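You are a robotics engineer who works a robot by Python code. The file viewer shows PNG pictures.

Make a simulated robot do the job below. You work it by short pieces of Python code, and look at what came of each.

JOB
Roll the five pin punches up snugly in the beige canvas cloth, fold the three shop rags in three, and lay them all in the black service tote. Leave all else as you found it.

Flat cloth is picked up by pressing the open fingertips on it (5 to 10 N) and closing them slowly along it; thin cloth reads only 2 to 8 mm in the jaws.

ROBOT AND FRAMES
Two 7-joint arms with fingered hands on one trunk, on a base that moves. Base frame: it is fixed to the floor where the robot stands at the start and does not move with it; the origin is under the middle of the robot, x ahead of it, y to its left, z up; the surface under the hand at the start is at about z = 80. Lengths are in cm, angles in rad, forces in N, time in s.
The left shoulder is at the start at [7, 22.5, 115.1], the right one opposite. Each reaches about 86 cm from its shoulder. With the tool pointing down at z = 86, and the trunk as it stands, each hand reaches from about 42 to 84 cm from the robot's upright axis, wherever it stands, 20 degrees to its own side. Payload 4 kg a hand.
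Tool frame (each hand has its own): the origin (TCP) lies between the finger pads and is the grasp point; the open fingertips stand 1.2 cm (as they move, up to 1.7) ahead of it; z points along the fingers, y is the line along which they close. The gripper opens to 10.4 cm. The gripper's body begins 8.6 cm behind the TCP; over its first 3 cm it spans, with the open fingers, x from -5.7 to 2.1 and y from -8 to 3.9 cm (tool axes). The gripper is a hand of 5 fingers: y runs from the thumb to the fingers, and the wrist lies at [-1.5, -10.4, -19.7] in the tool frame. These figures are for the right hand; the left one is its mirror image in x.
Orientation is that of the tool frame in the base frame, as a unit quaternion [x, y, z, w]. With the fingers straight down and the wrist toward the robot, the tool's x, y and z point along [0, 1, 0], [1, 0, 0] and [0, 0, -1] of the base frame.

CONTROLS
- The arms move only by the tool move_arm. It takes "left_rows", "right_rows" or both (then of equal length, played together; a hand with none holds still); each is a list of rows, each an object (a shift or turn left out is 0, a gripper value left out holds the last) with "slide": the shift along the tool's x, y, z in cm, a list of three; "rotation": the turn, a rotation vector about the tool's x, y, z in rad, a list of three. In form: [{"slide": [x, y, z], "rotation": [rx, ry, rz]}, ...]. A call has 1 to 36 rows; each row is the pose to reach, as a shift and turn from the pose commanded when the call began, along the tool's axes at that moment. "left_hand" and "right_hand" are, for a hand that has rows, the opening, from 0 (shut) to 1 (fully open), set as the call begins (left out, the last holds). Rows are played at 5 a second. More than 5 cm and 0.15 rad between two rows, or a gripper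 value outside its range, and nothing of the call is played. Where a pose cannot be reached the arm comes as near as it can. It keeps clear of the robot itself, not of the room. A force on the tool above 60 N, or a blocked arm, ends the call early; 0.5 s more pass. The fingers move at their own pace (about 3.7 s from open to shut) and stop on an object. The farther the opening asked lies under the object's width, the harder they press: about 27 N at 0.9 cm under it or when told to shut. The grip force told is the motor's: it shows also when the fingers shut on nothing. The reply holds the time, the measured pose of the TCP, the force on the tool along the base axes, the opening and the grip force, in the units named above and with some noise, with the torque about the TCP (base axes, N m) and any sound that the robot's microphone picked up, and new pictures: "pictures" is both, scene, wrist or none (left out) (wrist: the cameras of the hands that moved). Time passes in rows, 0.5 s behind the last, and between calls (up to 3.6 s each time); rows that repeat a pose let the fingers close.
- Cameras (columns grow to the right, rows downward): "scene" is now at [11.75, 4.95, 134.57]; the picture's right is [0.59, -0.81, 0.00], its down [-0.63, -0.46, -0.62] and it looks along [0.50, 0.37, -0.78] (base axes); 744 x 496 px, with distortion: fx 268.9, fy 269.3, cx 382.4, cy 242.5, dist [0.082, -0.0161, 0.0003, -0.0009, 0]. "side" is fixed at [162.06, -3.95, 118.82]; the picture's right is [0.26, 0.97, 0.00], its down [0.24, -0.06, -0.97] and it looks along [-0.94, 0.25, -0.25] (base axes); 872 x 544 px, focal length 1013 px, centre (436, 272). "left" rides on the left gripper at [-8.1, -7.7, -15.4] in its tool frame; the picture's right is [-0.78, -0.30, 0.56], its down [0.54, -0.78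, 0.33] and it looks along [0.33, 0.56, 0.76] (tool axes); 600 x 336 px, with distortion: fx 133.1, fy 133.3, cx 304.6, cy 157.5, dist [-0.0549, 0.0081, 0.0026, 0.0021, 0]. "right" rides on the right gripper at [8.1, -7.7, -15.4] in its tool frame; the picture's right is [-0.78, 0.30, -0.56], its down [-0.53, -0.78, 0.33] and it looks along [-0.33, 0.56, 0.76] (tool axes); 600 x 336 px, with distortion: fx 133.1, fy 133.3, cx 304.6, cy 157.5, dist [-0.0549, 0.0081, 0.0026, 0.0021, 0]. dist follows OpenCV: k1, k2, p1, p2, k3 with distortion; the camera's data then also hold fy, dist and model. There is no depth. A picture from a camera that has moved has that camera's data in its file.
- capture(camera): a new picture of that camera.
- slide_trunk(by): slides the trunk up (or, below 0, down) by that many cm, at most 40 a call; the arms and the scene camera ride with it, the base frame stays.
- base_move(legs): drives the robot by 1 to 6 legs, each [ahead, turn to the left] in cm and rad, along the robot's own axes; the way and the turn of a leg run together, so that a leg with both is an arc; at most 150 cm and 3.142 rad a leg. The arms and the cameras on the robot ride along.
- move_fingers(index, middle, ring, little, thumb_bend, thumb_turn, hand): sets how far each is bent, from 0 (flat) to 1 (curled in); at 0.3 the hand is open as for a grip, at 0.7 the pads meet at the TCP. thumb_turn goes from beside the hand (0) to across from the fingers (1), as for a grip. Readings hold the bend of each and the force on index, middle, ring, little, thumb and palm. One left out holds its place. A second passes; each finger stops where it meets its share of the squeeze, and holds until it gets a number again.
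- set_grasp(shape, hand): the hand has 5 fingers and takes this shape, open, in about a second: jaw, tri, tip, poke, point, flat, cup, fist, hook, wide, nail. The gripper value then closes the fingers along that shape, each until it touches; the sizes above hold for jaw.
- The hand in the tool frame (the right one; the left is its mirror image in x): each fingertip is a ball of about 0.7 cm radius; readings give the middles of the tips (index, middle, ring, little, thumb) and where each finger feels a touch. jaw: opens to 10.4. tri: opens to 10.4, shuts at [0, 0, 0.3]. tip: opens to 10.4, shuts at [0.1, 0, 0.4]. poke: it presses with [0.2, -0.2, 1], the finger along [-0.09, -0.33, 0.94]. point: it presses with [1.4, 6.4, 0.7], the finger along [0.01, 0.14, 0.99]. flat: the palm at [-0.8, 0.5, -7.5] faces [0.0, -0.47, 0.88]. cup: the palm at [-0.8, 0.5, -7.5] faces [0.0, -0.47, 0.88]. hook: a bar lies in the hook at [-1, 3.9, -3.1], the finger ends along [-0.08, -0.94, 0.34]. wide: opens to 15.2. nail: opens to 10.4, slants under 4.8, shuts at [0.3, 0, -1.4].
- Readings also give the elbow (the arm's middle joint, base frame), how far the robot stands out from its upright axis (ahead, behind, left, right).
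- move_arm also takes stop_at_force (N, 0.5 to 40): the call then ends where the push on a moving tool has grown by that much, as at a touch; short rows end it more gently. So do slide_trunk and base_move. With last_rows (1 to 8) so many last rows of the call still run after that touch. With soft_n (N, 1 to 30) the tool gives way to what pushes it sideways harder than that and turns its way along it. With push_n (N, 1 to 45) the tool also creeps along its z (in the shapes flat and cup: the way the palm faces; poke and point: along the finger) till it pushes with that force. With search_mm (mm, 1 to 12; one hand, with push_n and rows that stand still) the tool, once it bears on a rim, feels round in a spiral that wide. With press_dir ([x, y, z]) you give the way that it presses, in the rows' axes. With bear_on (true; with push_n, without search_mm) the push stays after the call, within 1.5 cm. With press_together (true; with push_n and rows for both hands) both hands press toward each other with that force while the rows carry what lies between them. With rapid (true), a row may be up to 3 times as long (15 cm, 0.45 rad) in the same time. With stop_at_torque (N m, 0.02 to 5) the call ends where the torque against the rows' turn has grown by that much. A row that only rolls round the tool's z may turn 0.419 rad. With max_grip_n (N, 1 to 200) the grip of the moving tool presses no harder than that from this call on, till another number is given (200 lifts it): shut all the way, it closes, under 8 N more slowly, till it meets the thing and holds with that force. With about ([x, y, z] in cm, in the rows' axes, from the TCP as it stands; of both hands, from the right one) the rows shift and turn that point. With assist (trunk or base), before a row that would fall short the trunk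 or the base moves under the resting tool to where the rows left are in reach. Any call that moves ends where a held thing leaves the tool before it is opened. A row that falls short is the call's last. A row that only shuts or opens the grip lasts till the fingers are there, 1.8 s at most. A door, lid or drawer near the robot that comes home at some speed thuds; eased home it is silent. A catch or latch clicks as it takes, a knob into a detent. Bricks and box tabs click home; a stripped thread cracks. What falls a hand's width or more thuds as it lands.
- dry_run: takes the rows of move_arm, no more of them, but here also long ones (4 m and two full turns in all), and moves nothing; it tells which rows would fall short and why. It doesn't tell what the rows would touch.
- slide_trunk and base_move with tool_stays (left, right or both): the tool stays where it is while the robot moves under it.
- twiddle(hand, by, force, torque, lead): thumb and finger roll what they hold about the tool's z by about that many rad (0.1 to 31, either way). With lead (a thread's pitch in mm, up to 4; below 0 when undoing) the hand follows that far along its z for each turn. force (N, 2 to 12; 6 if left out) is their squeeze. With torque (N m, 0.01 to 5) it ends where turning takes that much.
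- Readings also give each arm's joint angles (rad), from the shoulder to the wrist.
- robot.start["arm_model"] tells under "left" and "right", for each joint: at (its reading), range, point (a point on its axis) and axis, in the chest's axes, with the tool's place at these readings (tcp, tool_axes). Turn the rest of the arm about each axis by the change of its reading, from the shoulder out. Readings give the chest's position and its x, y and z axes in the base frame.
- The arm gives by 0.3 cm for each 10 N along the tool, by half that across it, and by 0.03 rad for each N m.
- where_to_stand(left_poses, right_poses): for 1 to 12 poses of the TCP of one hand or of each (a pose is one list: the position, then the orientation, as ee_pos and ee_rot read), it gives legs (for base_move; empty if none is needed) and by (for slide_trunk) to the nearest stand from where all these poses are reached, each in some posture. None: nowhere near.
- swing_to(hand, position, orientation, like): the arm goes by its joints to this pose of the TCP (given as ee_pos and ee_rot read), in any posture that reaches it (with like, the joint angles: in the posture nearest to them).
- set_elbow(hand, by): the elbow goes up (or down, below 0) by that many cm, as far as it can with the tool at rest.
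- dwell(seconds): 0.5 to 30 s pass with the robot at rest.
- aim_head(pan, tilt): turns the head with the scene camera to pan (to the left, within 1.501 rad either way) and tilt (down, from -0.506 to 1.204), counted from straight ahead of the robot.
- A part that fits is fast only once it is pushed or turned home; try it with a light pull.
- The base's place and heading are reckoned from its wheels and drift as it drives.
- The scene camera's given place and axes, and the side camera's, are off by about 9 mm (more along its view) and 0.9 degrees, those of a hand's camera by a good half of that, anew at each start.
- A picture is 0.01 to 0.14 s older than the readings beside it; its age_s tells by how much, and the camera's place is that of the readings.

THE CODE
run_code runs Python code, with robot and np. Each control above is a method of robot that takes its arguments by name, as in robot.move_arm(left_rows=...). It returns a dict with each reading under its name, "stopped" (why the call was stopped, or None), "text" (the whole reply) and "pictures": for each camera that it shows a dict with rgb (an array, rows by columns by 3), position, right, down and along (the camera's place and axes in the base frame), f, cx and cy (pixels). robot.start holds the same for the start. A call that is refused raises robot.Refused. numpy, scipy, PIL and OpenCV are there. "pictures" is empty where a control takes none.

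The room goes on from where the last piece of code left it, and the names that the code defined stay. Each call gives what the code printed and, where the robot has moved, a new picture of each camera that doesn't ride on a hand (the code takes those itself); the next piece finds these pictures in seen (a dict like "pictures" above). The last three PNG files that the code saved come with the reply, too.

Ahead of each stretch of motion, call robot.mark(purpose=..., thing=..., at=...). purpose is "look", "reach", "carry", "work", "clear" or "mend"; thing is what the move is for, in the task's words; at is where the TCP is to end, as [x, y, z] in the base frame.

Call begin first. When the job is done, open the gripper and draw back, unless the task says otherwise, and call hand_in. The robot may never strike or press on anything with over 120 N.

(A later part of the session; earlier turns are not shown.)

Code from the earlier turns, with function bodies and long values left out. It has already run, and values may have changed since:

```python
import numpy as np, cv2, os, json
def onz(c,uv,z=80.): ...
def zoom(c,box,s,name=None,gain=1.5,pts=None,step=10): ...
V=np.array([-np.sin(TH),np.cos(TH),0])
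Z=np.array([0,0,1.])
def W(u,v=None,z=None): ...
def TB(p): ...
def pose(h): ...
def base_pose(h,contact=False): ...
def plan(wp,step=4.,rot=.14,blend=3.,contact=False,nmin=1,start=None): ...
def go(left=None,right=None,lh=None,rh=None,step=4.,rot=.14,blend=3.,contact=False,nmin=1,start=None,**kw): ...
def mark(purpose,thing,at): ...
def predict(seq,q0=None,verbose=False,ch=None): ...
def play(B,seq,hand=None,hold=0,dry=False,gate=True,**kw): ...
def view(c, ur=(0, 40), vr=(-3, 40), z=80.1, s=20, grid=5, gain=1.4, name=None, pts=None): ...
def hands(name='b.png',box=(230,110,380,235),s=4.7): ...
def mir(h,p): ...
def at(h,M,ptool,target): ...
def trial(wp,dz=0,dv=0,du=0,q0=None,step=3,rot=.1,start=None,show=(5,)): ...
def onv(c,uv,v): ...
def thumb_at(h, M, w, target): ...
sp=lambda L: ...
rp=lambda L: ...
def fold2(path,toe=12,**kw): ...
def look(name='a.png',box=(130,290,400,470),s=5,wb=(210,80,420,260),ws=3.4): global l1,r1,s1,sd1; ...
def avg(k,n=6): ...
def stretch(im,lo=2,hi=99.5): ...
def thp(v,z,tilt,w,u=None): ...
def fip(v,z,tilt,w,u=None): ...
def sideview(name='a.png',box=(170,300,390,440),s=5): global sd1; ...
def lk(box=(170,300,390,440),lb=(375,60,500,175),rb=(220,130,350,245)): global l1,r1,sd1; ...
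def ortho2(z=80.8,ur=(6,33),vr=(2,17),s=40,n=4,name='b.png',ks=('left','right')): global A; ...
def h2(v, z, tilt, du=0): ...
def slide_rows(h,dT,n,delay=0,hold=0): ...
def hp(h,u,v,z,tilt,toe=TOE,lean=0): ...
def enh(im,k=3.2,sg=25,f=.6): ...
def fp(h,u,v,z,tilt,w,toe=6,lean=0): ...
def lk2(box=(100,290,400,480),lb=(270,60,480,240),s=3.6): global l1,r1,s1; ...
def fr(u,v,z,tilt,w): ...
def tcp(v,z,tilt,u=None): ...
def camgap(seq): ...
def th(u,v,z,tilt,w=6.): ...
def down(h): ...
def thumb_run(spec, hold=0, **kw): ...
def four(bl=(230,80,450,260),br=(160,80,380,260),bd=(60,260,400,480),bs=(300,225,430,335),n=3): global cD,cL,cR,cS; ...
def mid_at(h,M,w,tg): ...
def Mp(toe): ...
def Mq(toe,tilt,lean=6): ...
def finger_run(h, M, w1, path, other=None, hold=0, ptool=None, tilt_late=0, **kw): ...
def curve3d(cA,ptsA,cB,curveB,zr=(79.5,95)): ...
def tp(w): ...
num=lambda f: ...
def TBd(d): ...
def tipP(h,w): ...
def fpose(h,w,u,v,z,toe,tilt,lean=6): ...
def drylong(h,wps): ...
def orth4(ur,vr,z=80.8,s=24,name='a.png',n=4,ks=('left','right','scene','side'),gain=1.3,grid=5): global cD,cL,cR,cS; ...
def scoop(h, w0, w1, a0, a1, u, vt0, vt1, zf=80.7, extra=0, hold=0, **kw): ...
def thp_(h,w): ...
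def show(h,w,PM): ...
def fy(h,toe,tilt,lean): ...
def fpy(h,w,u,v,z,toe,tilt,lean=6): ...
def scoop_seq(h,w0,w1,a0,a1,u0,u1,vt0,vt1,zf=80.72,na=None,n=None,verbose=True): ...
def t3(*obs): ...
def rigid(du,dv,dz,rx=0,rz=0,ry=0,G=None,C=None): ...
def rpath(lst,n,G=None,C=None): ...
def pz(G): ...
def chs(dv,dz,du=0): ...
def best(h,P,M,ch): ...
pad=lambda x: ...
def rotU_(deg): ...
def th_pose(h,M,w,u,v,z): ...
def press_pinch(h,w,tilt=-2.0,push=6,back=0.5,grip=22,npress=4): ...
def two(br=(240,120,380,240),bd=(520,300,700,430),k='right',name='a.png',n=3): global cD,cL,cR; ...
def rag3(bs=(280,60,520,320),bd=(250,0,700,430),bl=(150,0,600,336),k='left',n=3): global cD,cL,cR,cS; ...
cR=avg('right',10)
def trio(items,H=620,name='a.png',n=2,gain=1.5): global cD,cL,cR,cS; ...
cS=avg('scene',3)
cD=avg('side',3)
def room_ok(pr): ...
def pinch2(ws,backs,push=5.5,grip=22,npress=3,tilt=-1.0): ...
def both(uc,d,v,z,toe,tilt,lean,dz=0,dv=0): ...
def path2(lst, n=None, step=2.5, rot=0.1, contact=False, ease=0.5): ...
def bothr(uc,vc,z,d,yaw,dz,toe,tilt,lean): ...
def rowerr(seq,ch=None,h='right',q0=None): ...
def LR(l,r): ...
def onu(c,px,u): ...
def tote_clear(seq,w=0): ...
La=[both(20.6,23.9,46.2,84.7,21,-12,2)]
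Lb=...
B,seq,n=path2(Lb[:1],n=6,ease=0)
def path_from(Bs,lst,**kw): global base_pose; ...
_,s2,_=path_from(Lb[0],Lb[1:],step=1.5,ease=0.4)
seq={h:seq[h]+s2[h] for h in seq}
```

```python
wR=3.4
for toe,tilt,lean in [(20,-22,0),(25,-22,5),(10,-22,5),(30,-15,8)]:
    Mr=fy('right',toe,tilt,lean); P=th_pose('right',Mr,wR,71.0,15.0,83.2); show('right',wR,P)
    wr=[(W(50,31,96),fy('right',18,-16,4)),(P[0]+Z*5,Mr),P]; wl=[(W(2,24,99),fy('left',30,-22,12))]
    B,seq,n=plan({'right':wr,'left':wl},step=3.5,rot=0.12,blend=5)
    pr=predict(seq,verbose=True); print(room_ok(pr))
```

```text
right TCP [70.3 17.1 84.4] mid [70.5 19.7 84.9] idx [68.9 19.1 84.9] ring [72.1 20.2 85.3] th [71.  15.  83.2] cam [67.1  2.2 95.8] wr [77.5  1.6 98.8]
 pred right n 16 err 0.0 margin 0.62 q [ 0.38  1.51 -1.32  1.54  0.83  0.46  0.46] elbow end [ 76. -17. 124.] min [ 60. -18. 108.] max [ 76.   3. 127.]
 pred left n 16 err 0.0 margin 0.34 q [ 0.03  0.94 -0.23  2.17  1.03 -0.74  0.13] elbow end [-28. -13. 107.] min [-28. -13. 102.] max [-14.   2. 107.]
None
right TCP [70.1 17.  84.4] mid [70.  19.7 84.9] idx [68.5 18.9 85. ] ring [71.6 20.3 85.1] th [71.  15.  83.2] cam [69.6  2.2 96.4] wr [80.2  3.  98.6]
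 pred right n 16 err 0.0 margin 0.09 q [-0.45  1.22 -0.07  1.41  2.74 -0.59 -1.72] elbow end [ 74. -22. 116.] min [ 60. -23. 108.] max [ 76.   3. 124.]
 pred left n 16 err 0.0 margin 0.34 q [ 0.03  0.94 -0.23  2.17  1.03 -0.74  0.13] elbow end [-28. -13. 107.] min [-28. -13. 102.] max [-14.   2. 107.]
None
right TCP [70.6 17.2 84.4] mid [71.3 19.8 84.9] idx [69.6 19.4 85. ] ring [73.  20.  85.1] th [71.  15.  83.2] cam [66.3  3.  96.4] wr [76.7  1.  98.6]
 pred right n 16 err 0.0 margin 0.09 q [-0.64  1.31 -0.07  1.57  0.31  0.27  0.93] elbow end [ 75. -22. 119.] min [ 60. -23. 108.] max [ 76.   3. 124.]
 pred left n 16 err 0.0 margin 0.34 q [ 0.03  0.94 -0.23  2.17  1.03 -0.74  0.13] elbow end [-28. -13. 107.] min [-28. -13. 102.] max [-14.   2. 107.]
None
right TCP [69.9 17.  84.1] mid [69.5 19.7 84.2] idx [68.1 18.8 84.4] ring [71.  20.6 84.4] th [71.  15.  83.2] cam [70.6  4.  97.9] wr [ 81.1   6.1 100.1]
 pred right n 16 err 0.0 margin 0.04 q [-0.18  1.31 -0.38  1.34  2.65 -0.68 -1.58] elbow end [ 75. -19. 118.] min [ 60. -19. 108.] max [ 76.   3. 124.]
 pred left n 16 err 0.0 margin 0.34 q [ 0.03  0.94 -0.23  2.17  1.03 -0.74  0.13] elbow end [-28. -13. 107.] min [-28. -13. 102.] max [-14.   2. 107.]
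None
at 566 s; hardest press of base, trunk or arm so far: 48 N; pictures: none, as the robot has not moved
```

```python
for toe in (-45,-25,0,15):
  for tilt,lean in [(0,0),(-8,-5),(-15,-10),(-10,-15),(-20,-20)]:
    Mr=fy('right',toe,tilt,lean); P=(W(70.2,17.8,84.4),Mr)
    wr=[(W(50,31,96),fy('right',(toe+16)/2,-8,lean/2)),(P[0]+Z*5,Mr),P]
    B,seq,n=plan({'right':wr},step=3.5,rot=0.12,blend=5)
    pr=predict(seq); d=pr['right']; print(toe,tilt,lean,room_ok(pr),'min|q6| %.2f'%np.abs(d['Q'][:,5]).min(),d['q'].round(2),d['E'][-1].round(0))
```

```text
-45 0 0 None min|q6| 0.96 [ 0.05  1.3  -0.59  1.87  0.4  -1.04  1.57] [ 74. -17. 117.]
-45 -8 -5 None min|q6| 0.96 [ 0.07  1.24 -0.65  1.91  0.17 -1.19  1.64] [ 74. -16. 115.]
-45 -15 -10 None min|q6| 0.96 [ 0.11  1.17 -0.73  1.91 -0.01 -1.34  1.67] [ 73. -16. 113.]
-45 -10 -15 None min|q6| 0.97 [ 0.2   1.15 -0.75  1.88  0.11 -1.41  1.52] [ 72. -14. 113.]
-45 -20 -20 None min|q6| 0.97 [ 0.22  1.07 -0.85  1.86 -0.13 -1.55  1.59] [ 71. -14. 111.]
-25 0 0 None min|q6| 0.69 [ 0.07  1.43 -0.71  1.84  0.45 -0.69  1.36] [ 75. -17. 121.]
-25 -8 -5 None min|q6| 0.81 [ 0.02  1.4  -0.72  1.9   0.12 -0.81  1.57] [ 75. -17. 120.]
-25 -15 -10 None min|q6| 0.95 [ 0.    1.34 -0.75  1.93 -0.11 -0.96  1.66] [ 75. -17. 118.]
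-25 -10 -15 None min|q6| 0.96 [ 0.12  1.31 -0.79  1.92  0.04 -1.06  1.47] [ 74. -16. 117.]
-25 -20 -20 None min|q6| 0.96 [ 0.09  1.24 -0.85  1.93 -0.25 -1.21  1.59] [ 74. -16. 115.]
0 0 0 None min|q6| 0.32 [ 0.19  1.49 -0.87  1.73  0.87 -0.32  0.65] [ 76. -17. 123.]
0 -8 -5 None min|q6| 0.32 [ 0.09  1.51 -0.87  1.8  -0.   -0.32  1.46] [ 76. -17. 124.]
0 -15 -10 None min|q6| 0.48 [-0.04  1.49 -0.82  1.84 -0.46 -0.48  1.83] [ 76. -18. 123.]
0 -10 -15 None min|q6| 0.57 [ 0.06  1.47 -0.85  1.88 -0.14 -0.57  1.46] [ 76. -17. 122.]
0 -20 -20 None min|q6| 0.74 [-0.06  1.42 -0.83  1.89 -0.56 -0.74  1.76] [ 75. -18. 121.]
15 0 0 None min|q6| 0.29 [ 0.29  1.48 -0.95  1.63  1.7  -0.29 -0.37] [ 76. -16. 123.]
15 -8 -5 None min|q6| 0.03 [ 0.12  1.52 -0.9   1.69  0.71 -0.03  0.58] [ 76. -17. 124.]
15 -15 -10 None min|q6| 0.20 [ 0.28  1.53 -1.16  1.73 -1.16 -0.24  2.4 ] [ 76. -17. 124.]
15 -10 -15 None min|q6| 0.27 [ 0.17  1.52 -0.99  1.8  -0.43 -0.27  1.6 ] [ 76. -17. 124.]
15 -20 -20 None min|q6| 0.47 [-0.09  1.49 -0.84  1.8  -0.99 -0.5   2.08] [ 76. -18. 123.]
at 566 s; hardest press of base, trunk or arm so far: 48 N; pictures: none, as the robot has not moved
```

```python
wR=3.2
Mr=fy('right',-15,-10,-5); P=(W(70.2,17.6,89.5),Mr)
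wr=[(W(50,31,96),fy('right',0,-10,-1)),P]; wl=[(W(2,24,99),fy('left',30,-22,12))]
B,seq,n=plan({'right':wr,'left':wl},step=3.5,rot=0.12,blend=6)
mark('reach','white shop rag',P[0])
r=play(B,seq,{'right':wR/10.4})
trio([('right',(190,90,390,290))],H=900,name='a.png',n=5,gain=1.1)
trio([('side',(540,330,872,544))],H=800,name='b.png',n=3,gain=1.3)
```

```text
right T [70.17 17.42 89.45] w 3.16 gf 0.2 F [-1.3, -0.9, 1.7] ff [0.0, 0.0, 0.1, 0.0, 0.0, 0.0] el [ 76. -17. 127.] q [-0.04  1.62 -0.71  2.    0.06 -0.64  1.66]
left T [ 2.02 23.94 99.01] w 2.93 gf 0.1 F [-1.2, -0.1, 0.3] ff [0.0, 0.0, 0.0, 0.0, 0.1, 0.0] el [-28. -13. 107.] q [ 0.03  0.94 -0.23  2.18  1.02 -0.74  0.14]
  | left joints allow a turn about the tool's z of: [3.491, -1.571] / right joints allow a turn about the tool's z of: [2.269, -2.443] / hardest press of base, trunk or arm so far: 48 N / stops so far: 1
(900, 900, 3)
(800, 1241, 3)
at 569 s; hardest press of base, trunk or arm so far: 48 N; pictures: scene, side, a.png, b.png
```

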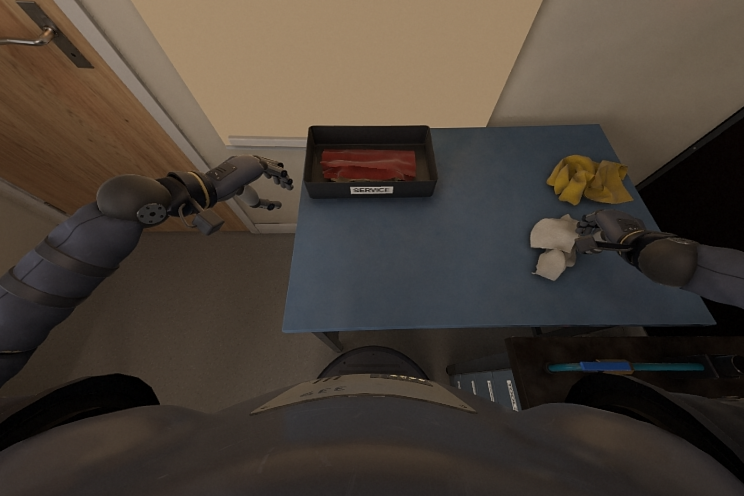

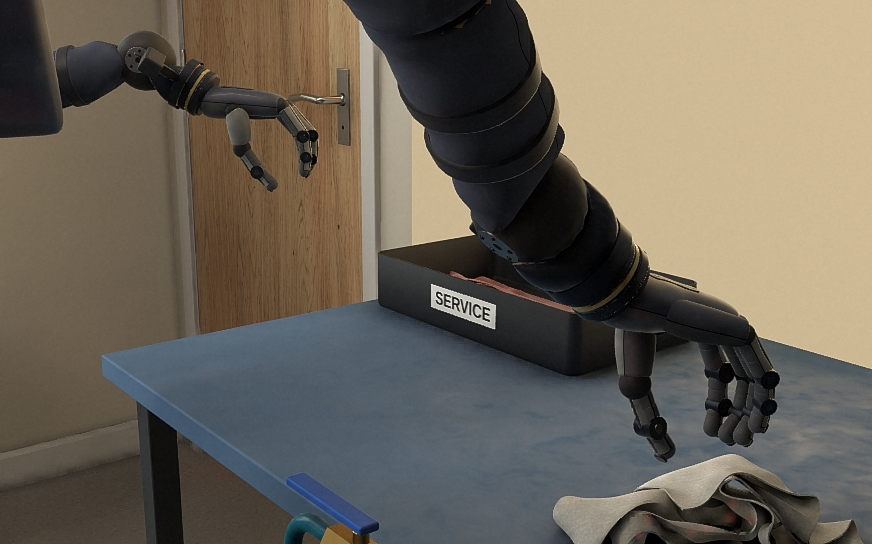

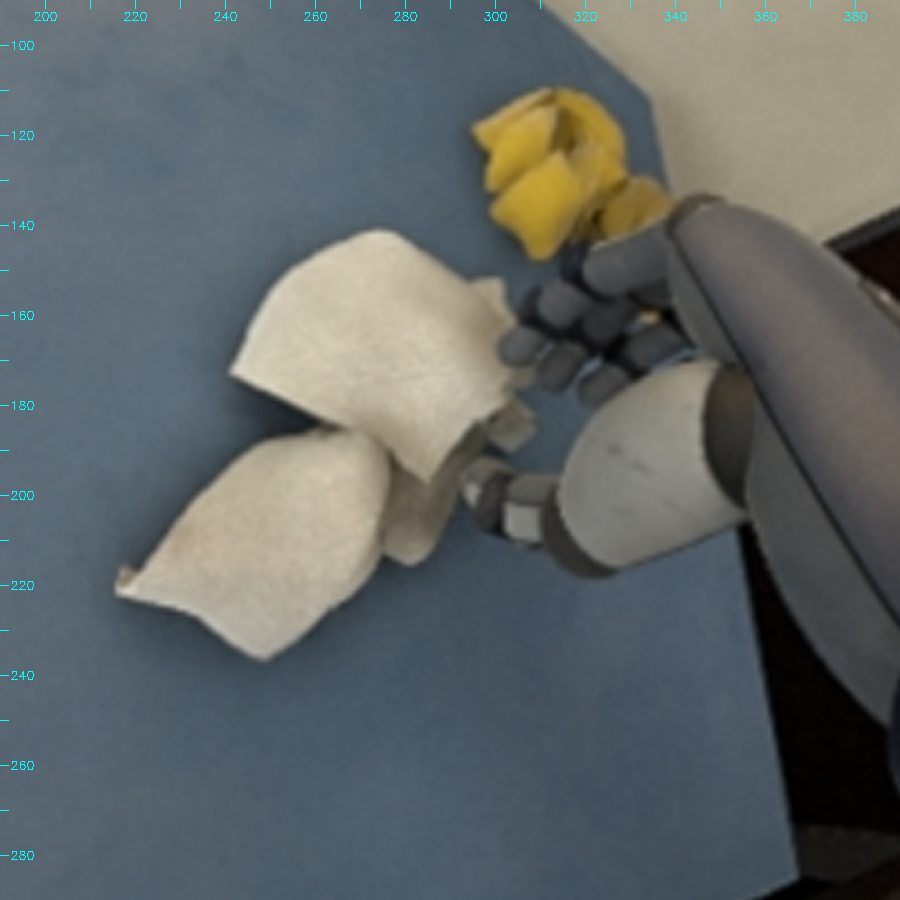

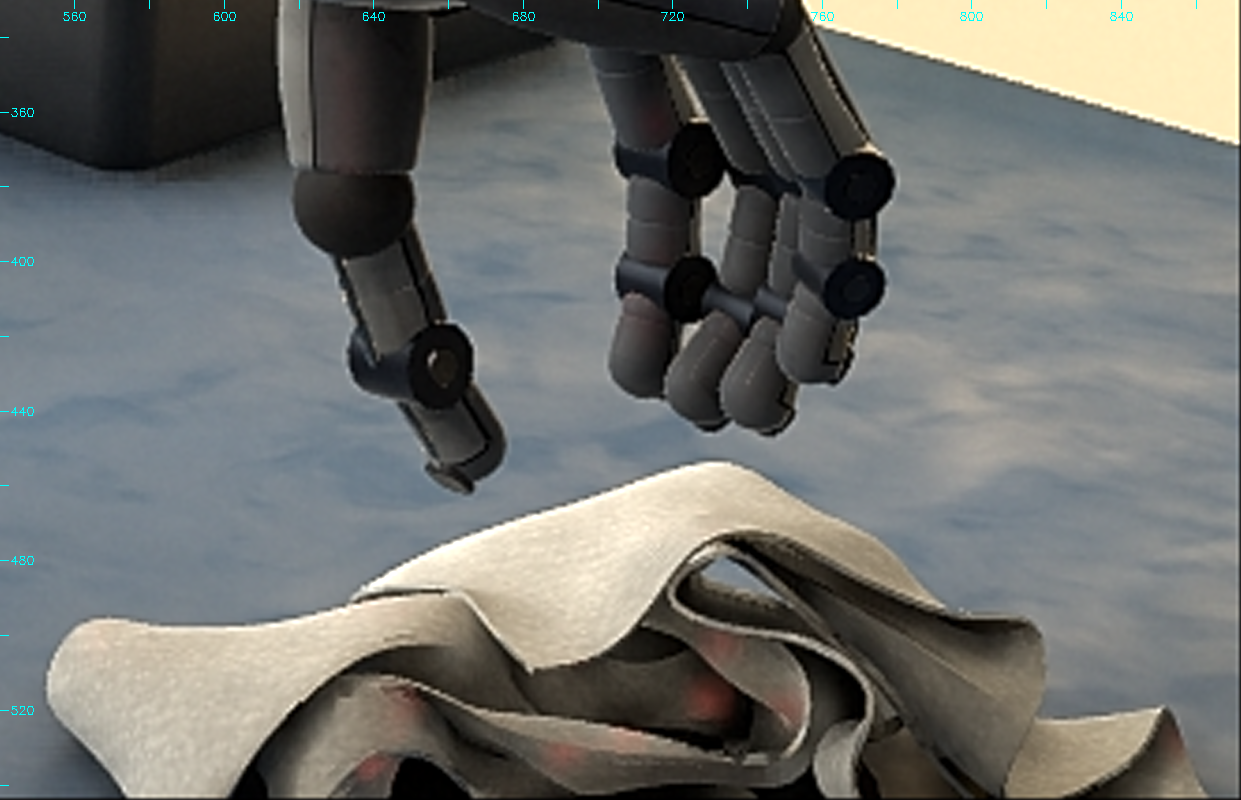

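```python
print('corner',t3((cD,(682,509.5)),(cR,(285.3,197))))
print('edge1',curve3d(cD,[(672,497),(662,488),(648,487)],cR,[(285.3,197),(277,190.5),(268,185.5),(255,179),(241,173)]))
print('edge2',curve3d(cD,[(695,507),(705,502),(712,495),(720,485)],cR,[(285.3,197),(289,191),(293,186),(299,181),(304,177)]))
print('lower lip',curve3d(cD,[(650,513),(665,520),(690,523),(715,527)],cR,[(275,213),(282,215.5),(287,211),(290,204),(294,195),(297,188)]))
print('neighbour',curve3d(cD,[(630,510),(645,503),(660,502)],cR,[(260,228),(270,220),(275,212),(277,200),(276,192)]))
view(cR,(60,80),(8,30),z=84,s=40,grid=1,name='a.png',gain=1.15);
```

```text
corner [70.7 16.4 84.2]
edge1 [[69.  17.2 84.2  0.1]
 [68.  17.3 84.5  0.2]
 [65.8 18.3 83.4  0.1]]
edge2 [[71.1 17.1 84.3  0.2]
 [71.4 17.8 84.6  0.2]
 [71.6 18.4 85.   0.1]
 [71.9 18.8 85.8  0.1]]
lower lip [[70.  13.5 84.5  0.1]
 [70.9 14.  84.2  0.1]
 [71.9 15.5 83.9  0.2]
 [72.9 17.1 83.5  0.1]]
neighbour [[68.6 13.1 84.3  0.1]
 [68.9 14.3 84.6  0.2]
 [69.1 15.6 84.3  0.1]]
at 569 s; hardest press of base, trunk or arm so far: 48 N; pictures: a.png
```

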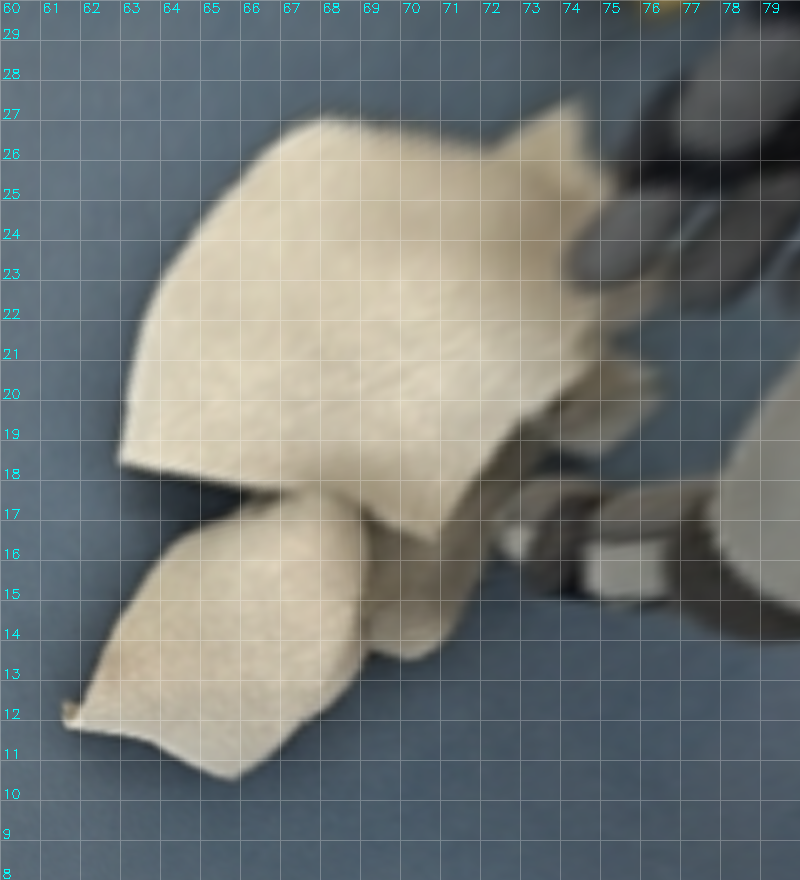

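```python
wR=2.8
Mr=fy('right',-3,-26,-12); P=th_pose('right',Mr,wR,70.25,15.0,83.85); show('right',wR,P)
B,seq,n=plan({'right':[(P[0]+Z*2.5-V*0.3,Mr),P]},step=1.4,rot=0.1,blend=1.5)
pr=predict(seq,verbose=True); print(room_ok(pr),pr['right']['Q'][:,4:6].round(2).tolist())
```

```text
right TCP [70.3 16.8 85.1] mid [71.5 18.8 85.9] idx [69.9 19.  85.5] ring [73.1 18.4 86.5] th [70.2 15.  83.8] cam [58.5  4.6 93.7] wr [66.7 -0.9 98.1]
 pred right n 7 err 0.0 margin 0.51 q [-0.11  1.48 -0.88  1.87 -0.83 -0.74  2.17] elbow end [ 76. -18. 122.] min [ 76. -18. 122.] max [ 76. -17. 127.]
None [[-0.09, -0.64], [-0.32, -0.66], [-0.54, -0.7], [-0.73, -0.75], [-0.81, -0.76], [-0.82, -0.75], [-0.83, -0.74]]
at 569 s; hardest press of base, trunk or arm so far: 48 N; pictures: none, as the robot has not moved
```

```python
mark('reach','white shop rag',P[0])
r=play(B,seq,{'right':wR/10.4})
trio([('side',(600,420,800,544)),('right',(260,140,340,220))],H=700,name='a.png',n=3,gain=1.2)
```

```text
right T [70.22 16.89 85.09] w 2.64 gf 0.2 F [-1.4, -1.4, 2.3] ff [0.1, 0.0, 0.0, 0.1, 0.1, 0.0] el [ 76. -18. 122.] q [-0.11  1.48 -0.87  1.87 -0.83 -0.74  2.18]
  | right joints allow a turn about the tool's z of: [2.793, -0.698] / hardest press of base, trunk or arm so far: 48 N / stops so far: 1
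(700, 1829, 3)
at 571 s; hardest press of base, trunk or arm so far: 48 N; pictures: scene, side, a.png
```

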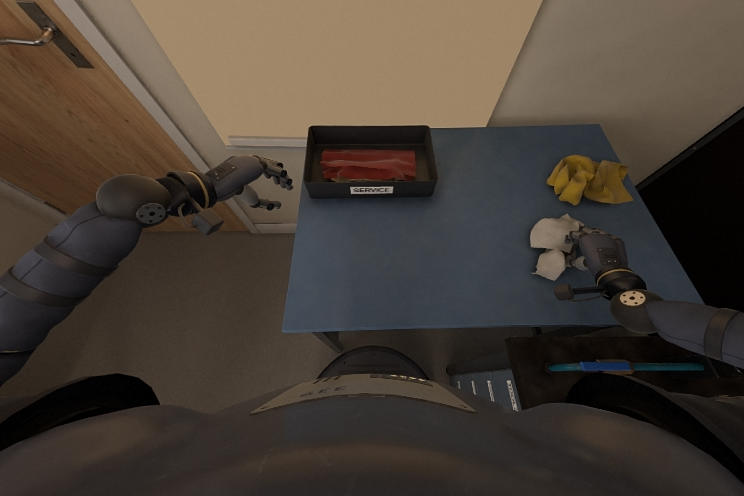

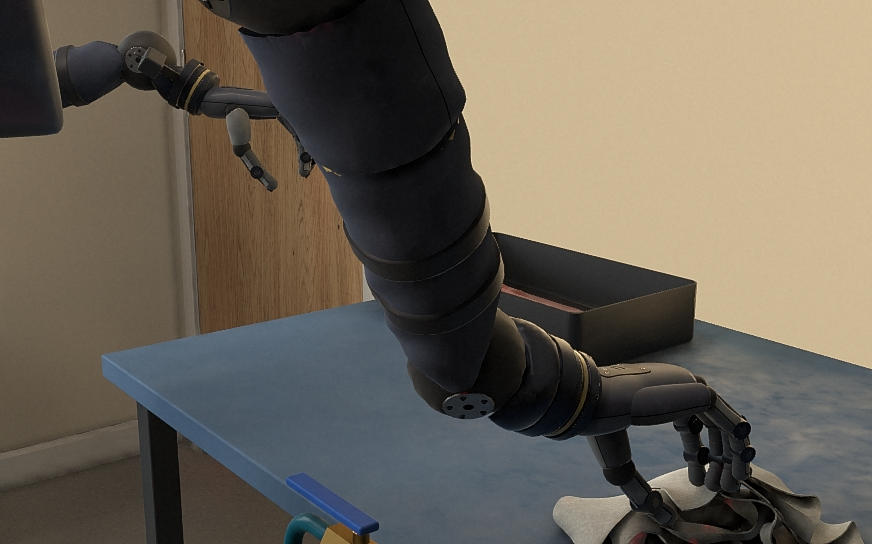

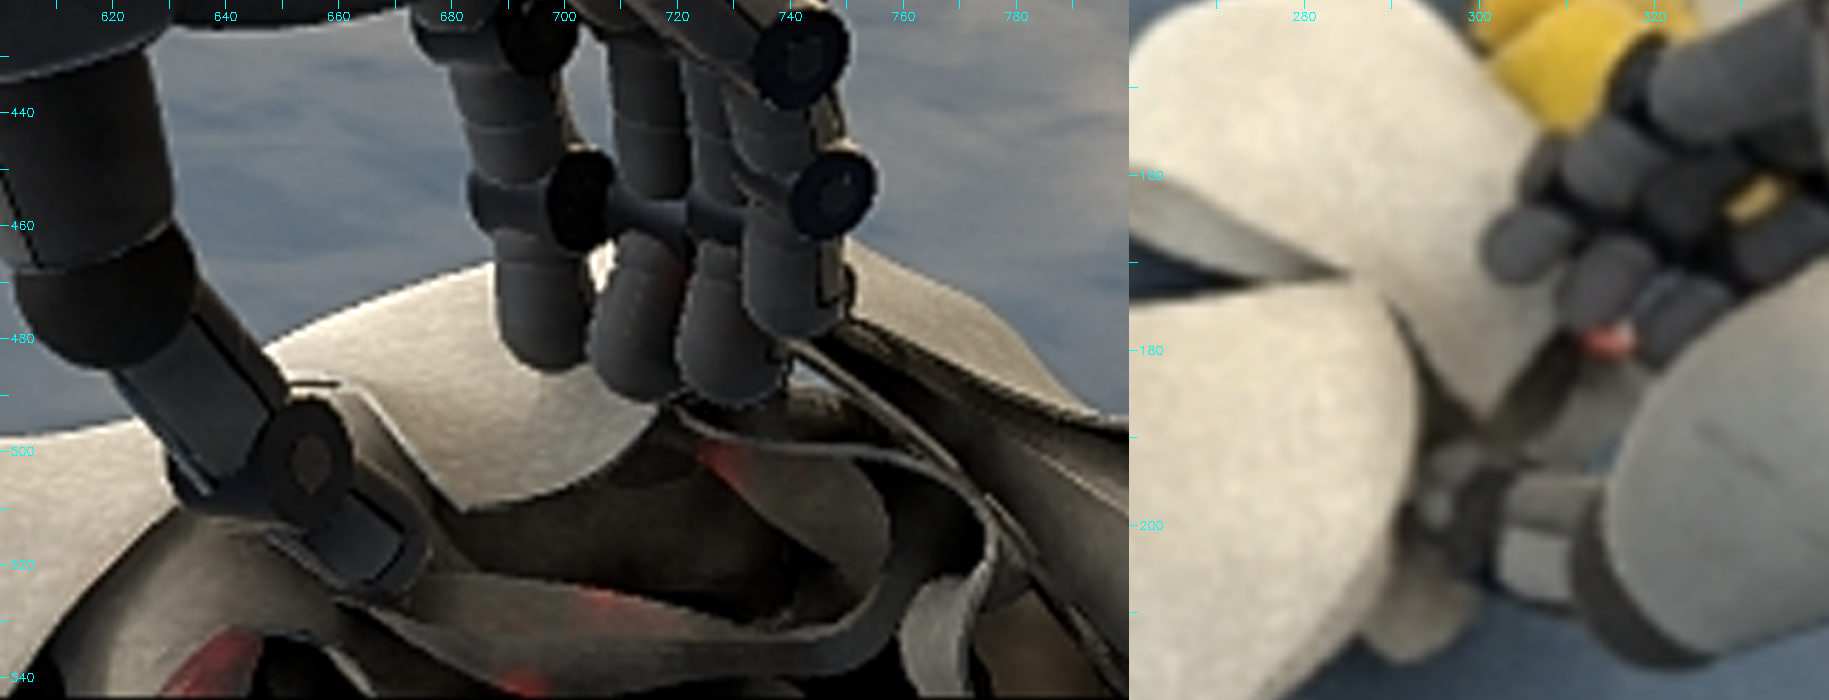

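```python
pr_,Mr0=pose('right'); k=np.minimum(np.arange(1,9)/4,1)
seq={'right':[(pr_+V*1.05*t+Z*(0.1*t-0.2*np.sin(np.pi*t)),Mr0) for t in k]}
mark('reach','white shop rag',seq['right'][-1][0])
r=play({'right':(pr_,Mr0)},seq,{'right':0},max_grip_n=16)
trio([('side',(600,420,800,544)),('right',(260,140,340,220))],H=700,name='a.png',n=3,gain=1.2)
```

```text
right T [70.19 17.96 85.21] w 0.0 gf 16.0 F [-0.2, -1.6, 1.2] ff [0.0, 0.0, 0.0, 0.1, 0.0, 0.0] el [ 75. -18. 122.] q [-0.09  1.46 -0.86  1.86 -0.8  -0.72  2.13]
  | right joints allow a turn about the tool's z of: [2.793, -0.698] / hardest press of base, trunk or arm so far: 48 N / stops so far: 1
(700, 1829, 3)
at 573 s; hardest press of base, trunk or arm so far: 48 N; pictures: scene, side, a.png
```

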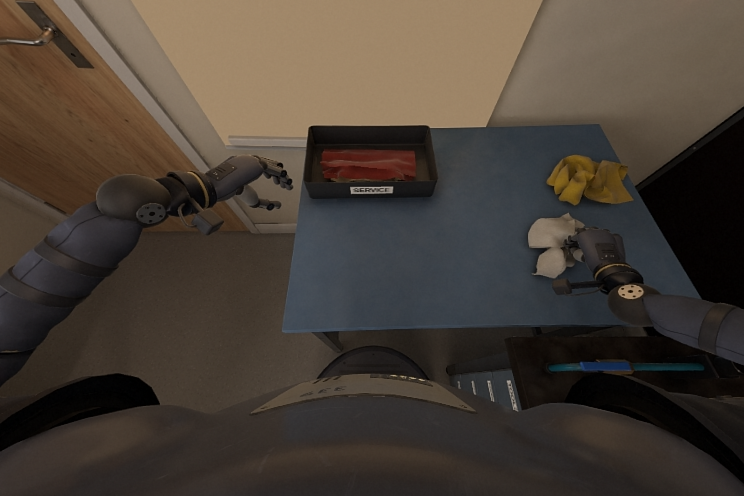

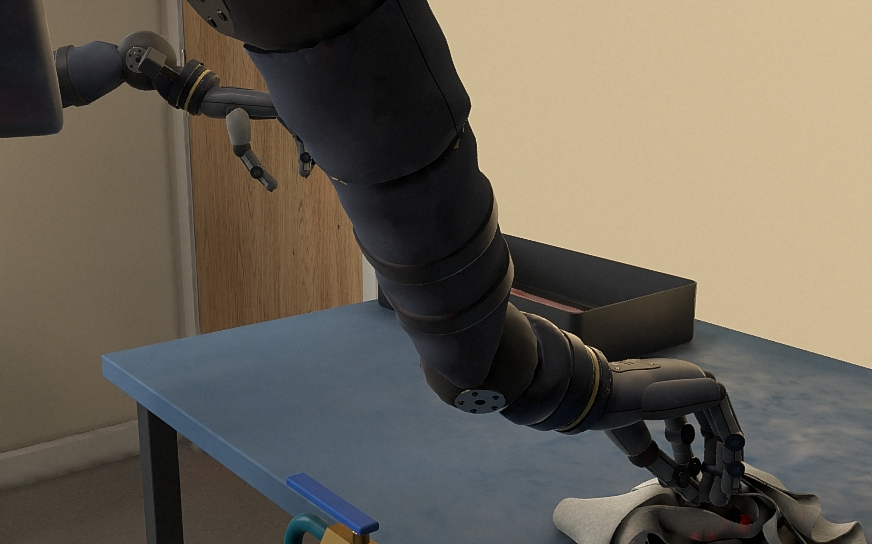

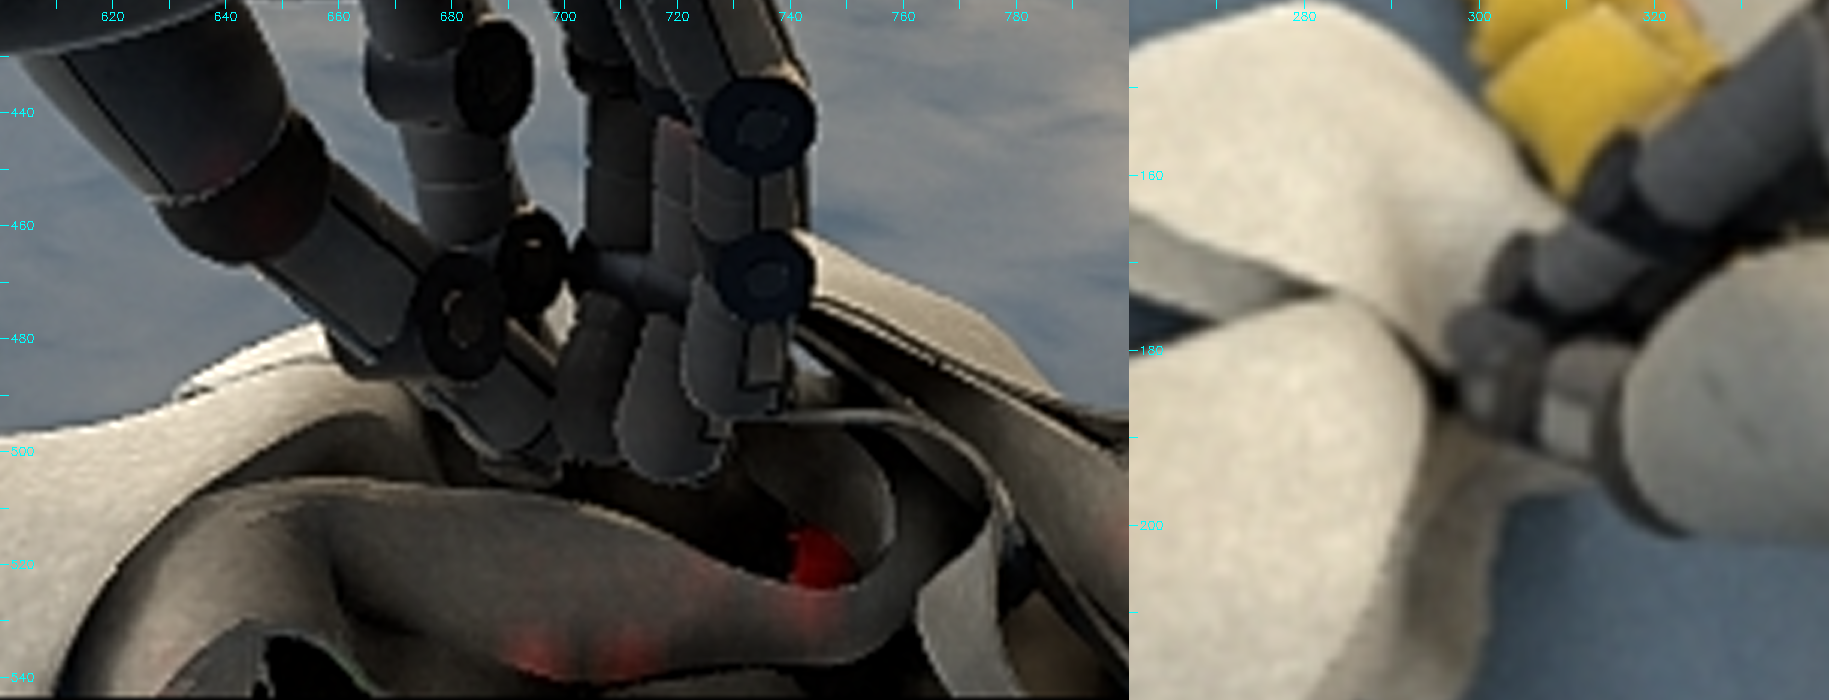

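```python
pr_,Mr0=pose('right')
mark('carry','white shop rag',pr_+Z*3)
r=go(right=[(pr_+Z*3,Mr0)],step=1.2)
trio([('side',(600,400,800,544)),('right',(250,140,340,230))],H=700,name='a.png',n=3,gain=1.2)
```

```text
right T [70.18 17.97 88.2 ] w 0.0 gf 2.7 F [-0.9, -0.6, 0.2] ff [0.0, 0.0, 0.0, 0.0, 0.0, 0.0] el [ 76. -18. 125.] q [-0.09  1.55 -0.85  1.94 -0.74 -0.73  2.14]
  | right joints allow a turn about the tool's z of: [2.618, -0.698] / hardest press of base, trunk or arm so far: 48 N / stops so far: 1
(700, 1672, 3)
at 578 s; hardest press of base, trunk or arm so far: 48 N; pictures: scene, side, a.png
```

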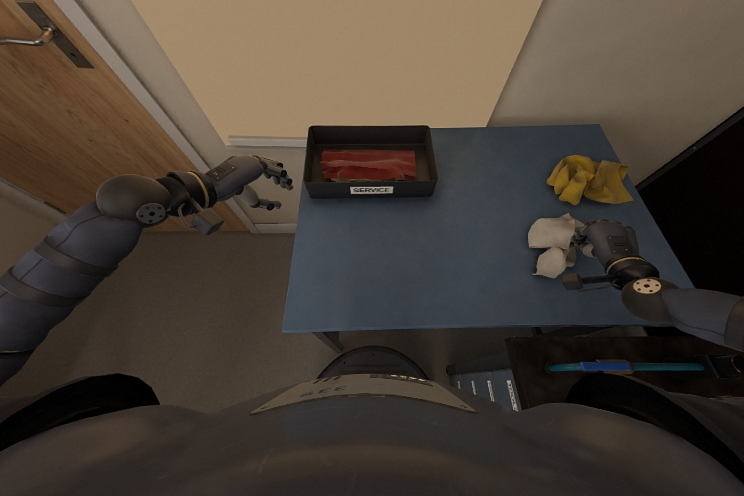

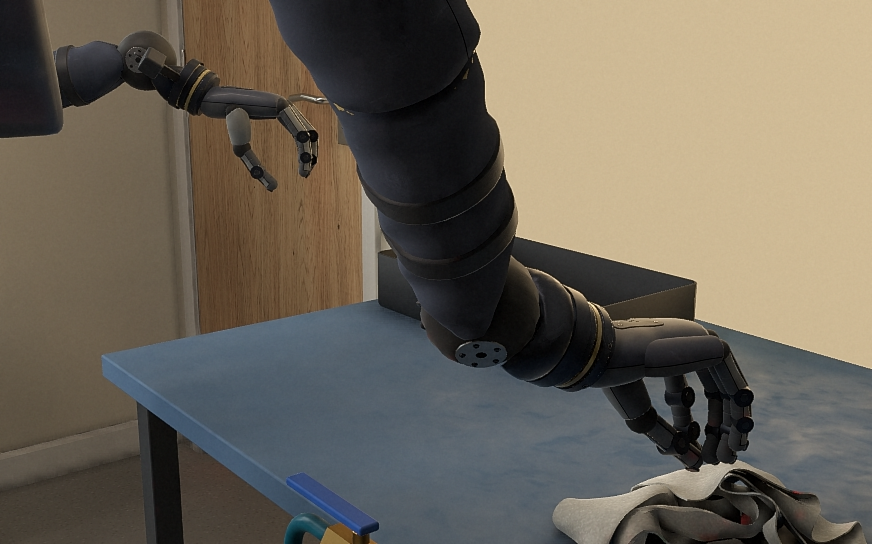

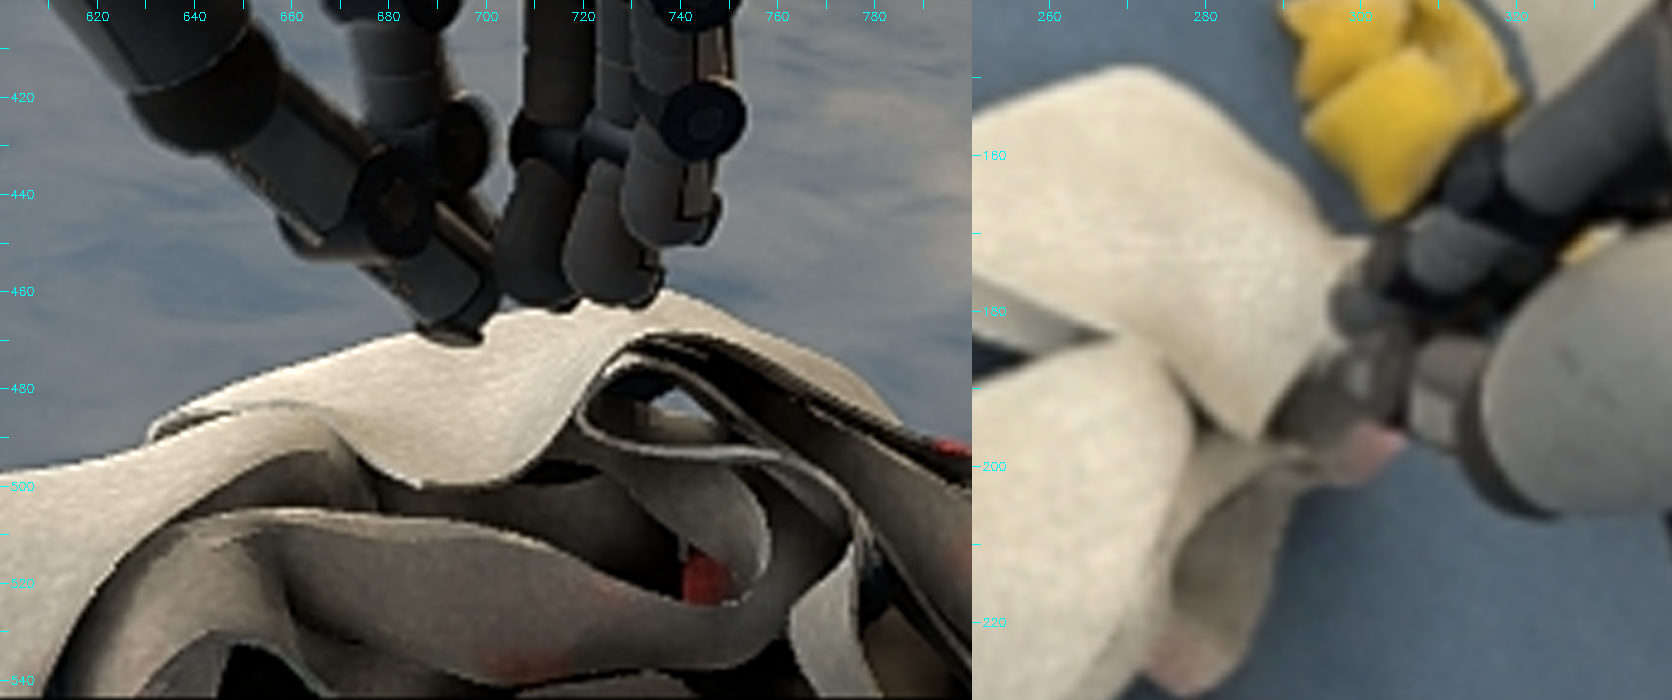

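```python
cD=avg('side',5); cR=avg('right',5); cS=avg('scene',5)
print('corner',t3((cD,(686,500)),(cR,(287,197))))
print('edge1',curve3d(cD,[(676,496),(668,489),(660,484)],cR,[(287,197),(281,193),(275,187),(268,183),(255,177)]))
print('edge2',curve3d(cD,[(697,500),(706,497),(713,490),(720,480),(728,472)],cR,[(287,197),(289,192),(292,187),(296,183),(300,179),(304,175)]))
print('lip top',curve3d(cD,[(660,505),(680,505),(700,508),(720,517)],cR,[(276,205),(280,199),(287,197),(295,197),(302,194)]))
zoom(cR,(200,140,320,250),8,name='a.png',gain=1.1); zoom(cS,(520,205,600,290),10,name='b.png',gain=1.4);
```

```text
corner [70.4 17.1 84.6]
edge1 [[67.9 19.1 83.2  0.1]
 [67.6 18.5 83.9  0.1]
 [67.  18.3 84.1  0.1]]
edge2 [[70.8 17.8 84.5  0.2]
 [71.  18.5 84.6  0.1]
 [71.1 19.1 85.   0.1]
 [71.3 19.7 85.7  0.2]
 [71.5 20.2 86.3  0.3]]
lip top [[69.1 15.8 84.   0. ]
 [69.9 17.  84.   0.2]
 [71.  17.8 83.9  0.2]
 [72.3 18.6 83.5  0.1]]
at 587 s; hardest press of base, trunk or arm so far: 48 N; pictures: a.png, b.png
```

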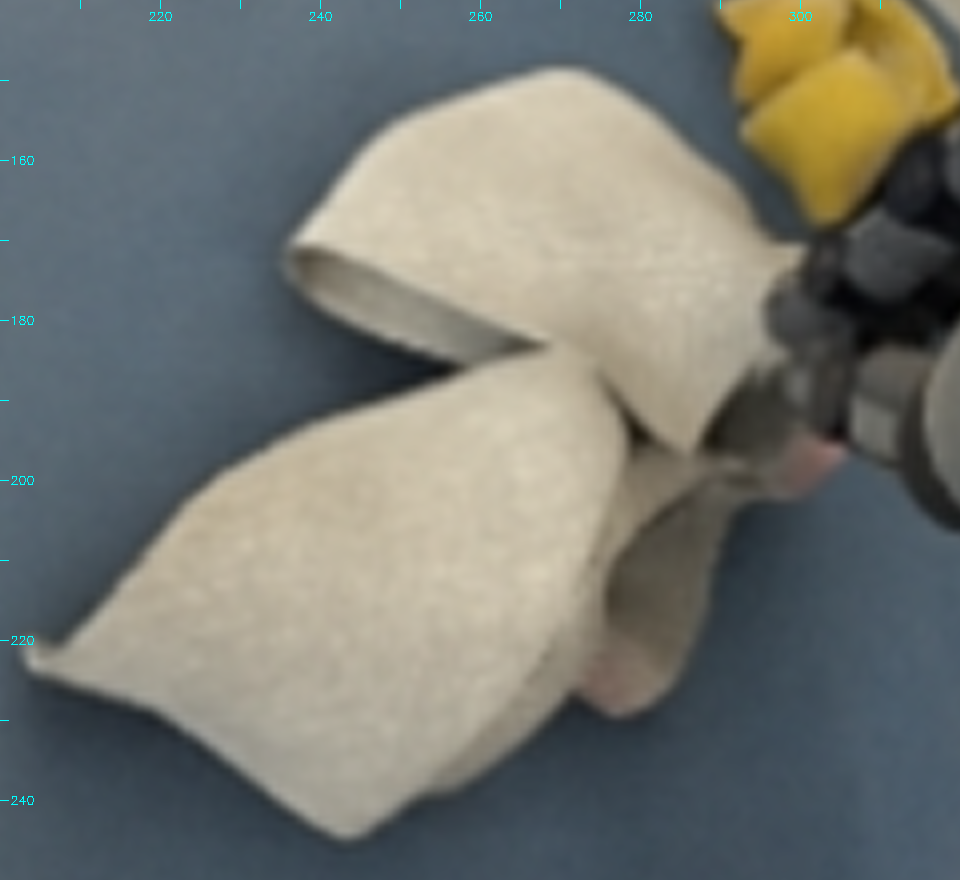

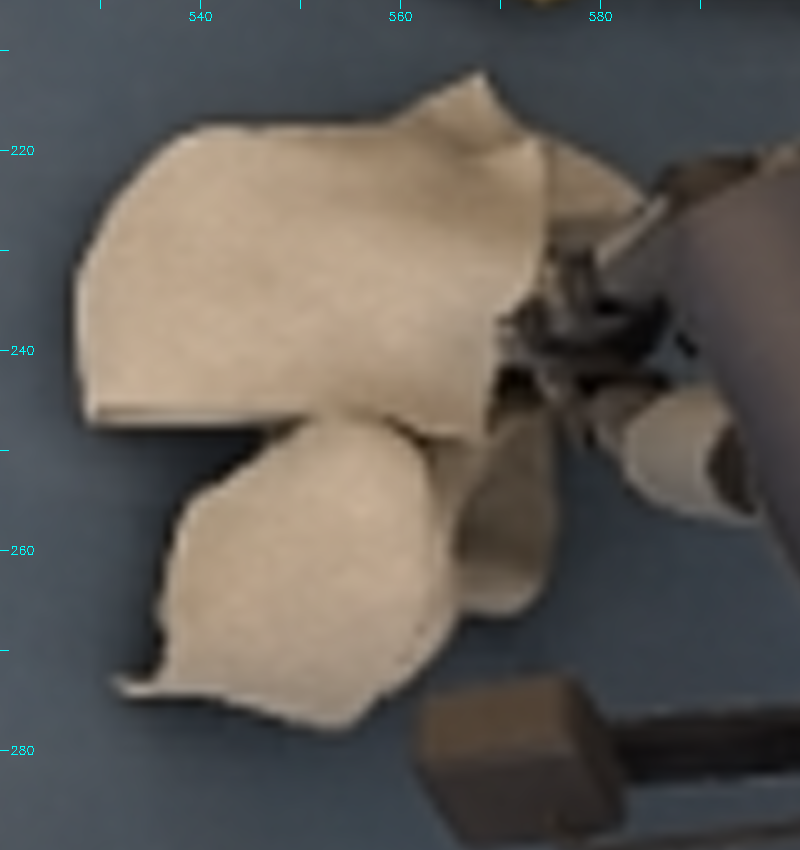

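```python
wR=4.6; Mr=fy('right',-3,-28,-12)
P1=th_pose('right',Mr,wR,70.15,15.7,84.2); P2=th_pose('right',Mr,wR,70.1,17.5,84.3); P3=th_pose('right',Mr,wR,70.05,18.3,84.9)
show('right',wR,P1); show('right',wR,P3)
p0,M0=pose('right')
B,s1,n1=plan({'right':[(P1[0]+Z*2.2,Mr)]},nmin=7)
_,s2,n2=plan({'right':[P1,P2,P3]},step=0.8,blend=0.5,start={'right':s1['right'][-1]})
seq={'right':s1['right']+s2['right']}; print(n1,n2)
mark('mend','white shop rag',P3[0])
r=play(B,seq,{'right':wR/10.4})
trio([('side',(600,400,800,544)),('right',(250,140,340,230))],H=700,name='a.png',n=2,gain=1.3)
```

```text
right TCP [70.2 18.3 85.9] mid [71.5 21.  87.2] idx [69.9 21.2 86.8] ring [73.1 20.6 87.8] th [70.2 15.7 84.2] cam [58.4  5.8 94.1] wr [66.6  0.1 98.3]
right TCP [70.1 20.9 86.6] mid [71.4 23.6 87.9] idx [69.8 23.8 87.5] ring [73.  23.2 88.5] th [70.  18.3 84.9] cam [58.3  8.4 94.8] wr [66.5  2.7 99. ]
7 8
right T [70.19 20.89 86.68] w 4.52 gf 0.0 F [-0.2, -2.0, -0.6] ff [0.0, 0.1, 0.0, 0.0, 0.1, 0.0] el [ 75. -18. 121.] q [-0.03  1.43 -0.82  1.84 -0.76 -0.68  2.07]
  | right joints allow a turn about the tool's z of: [2.967, -0.524] / hardest press of base, trunk or arm so far: 48 N / stops so far: 1
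(700, 1672, 3)
at 592 s; hardest press of base, trunk or arm so far: 48 N; pictures: scene, side, a.png
```

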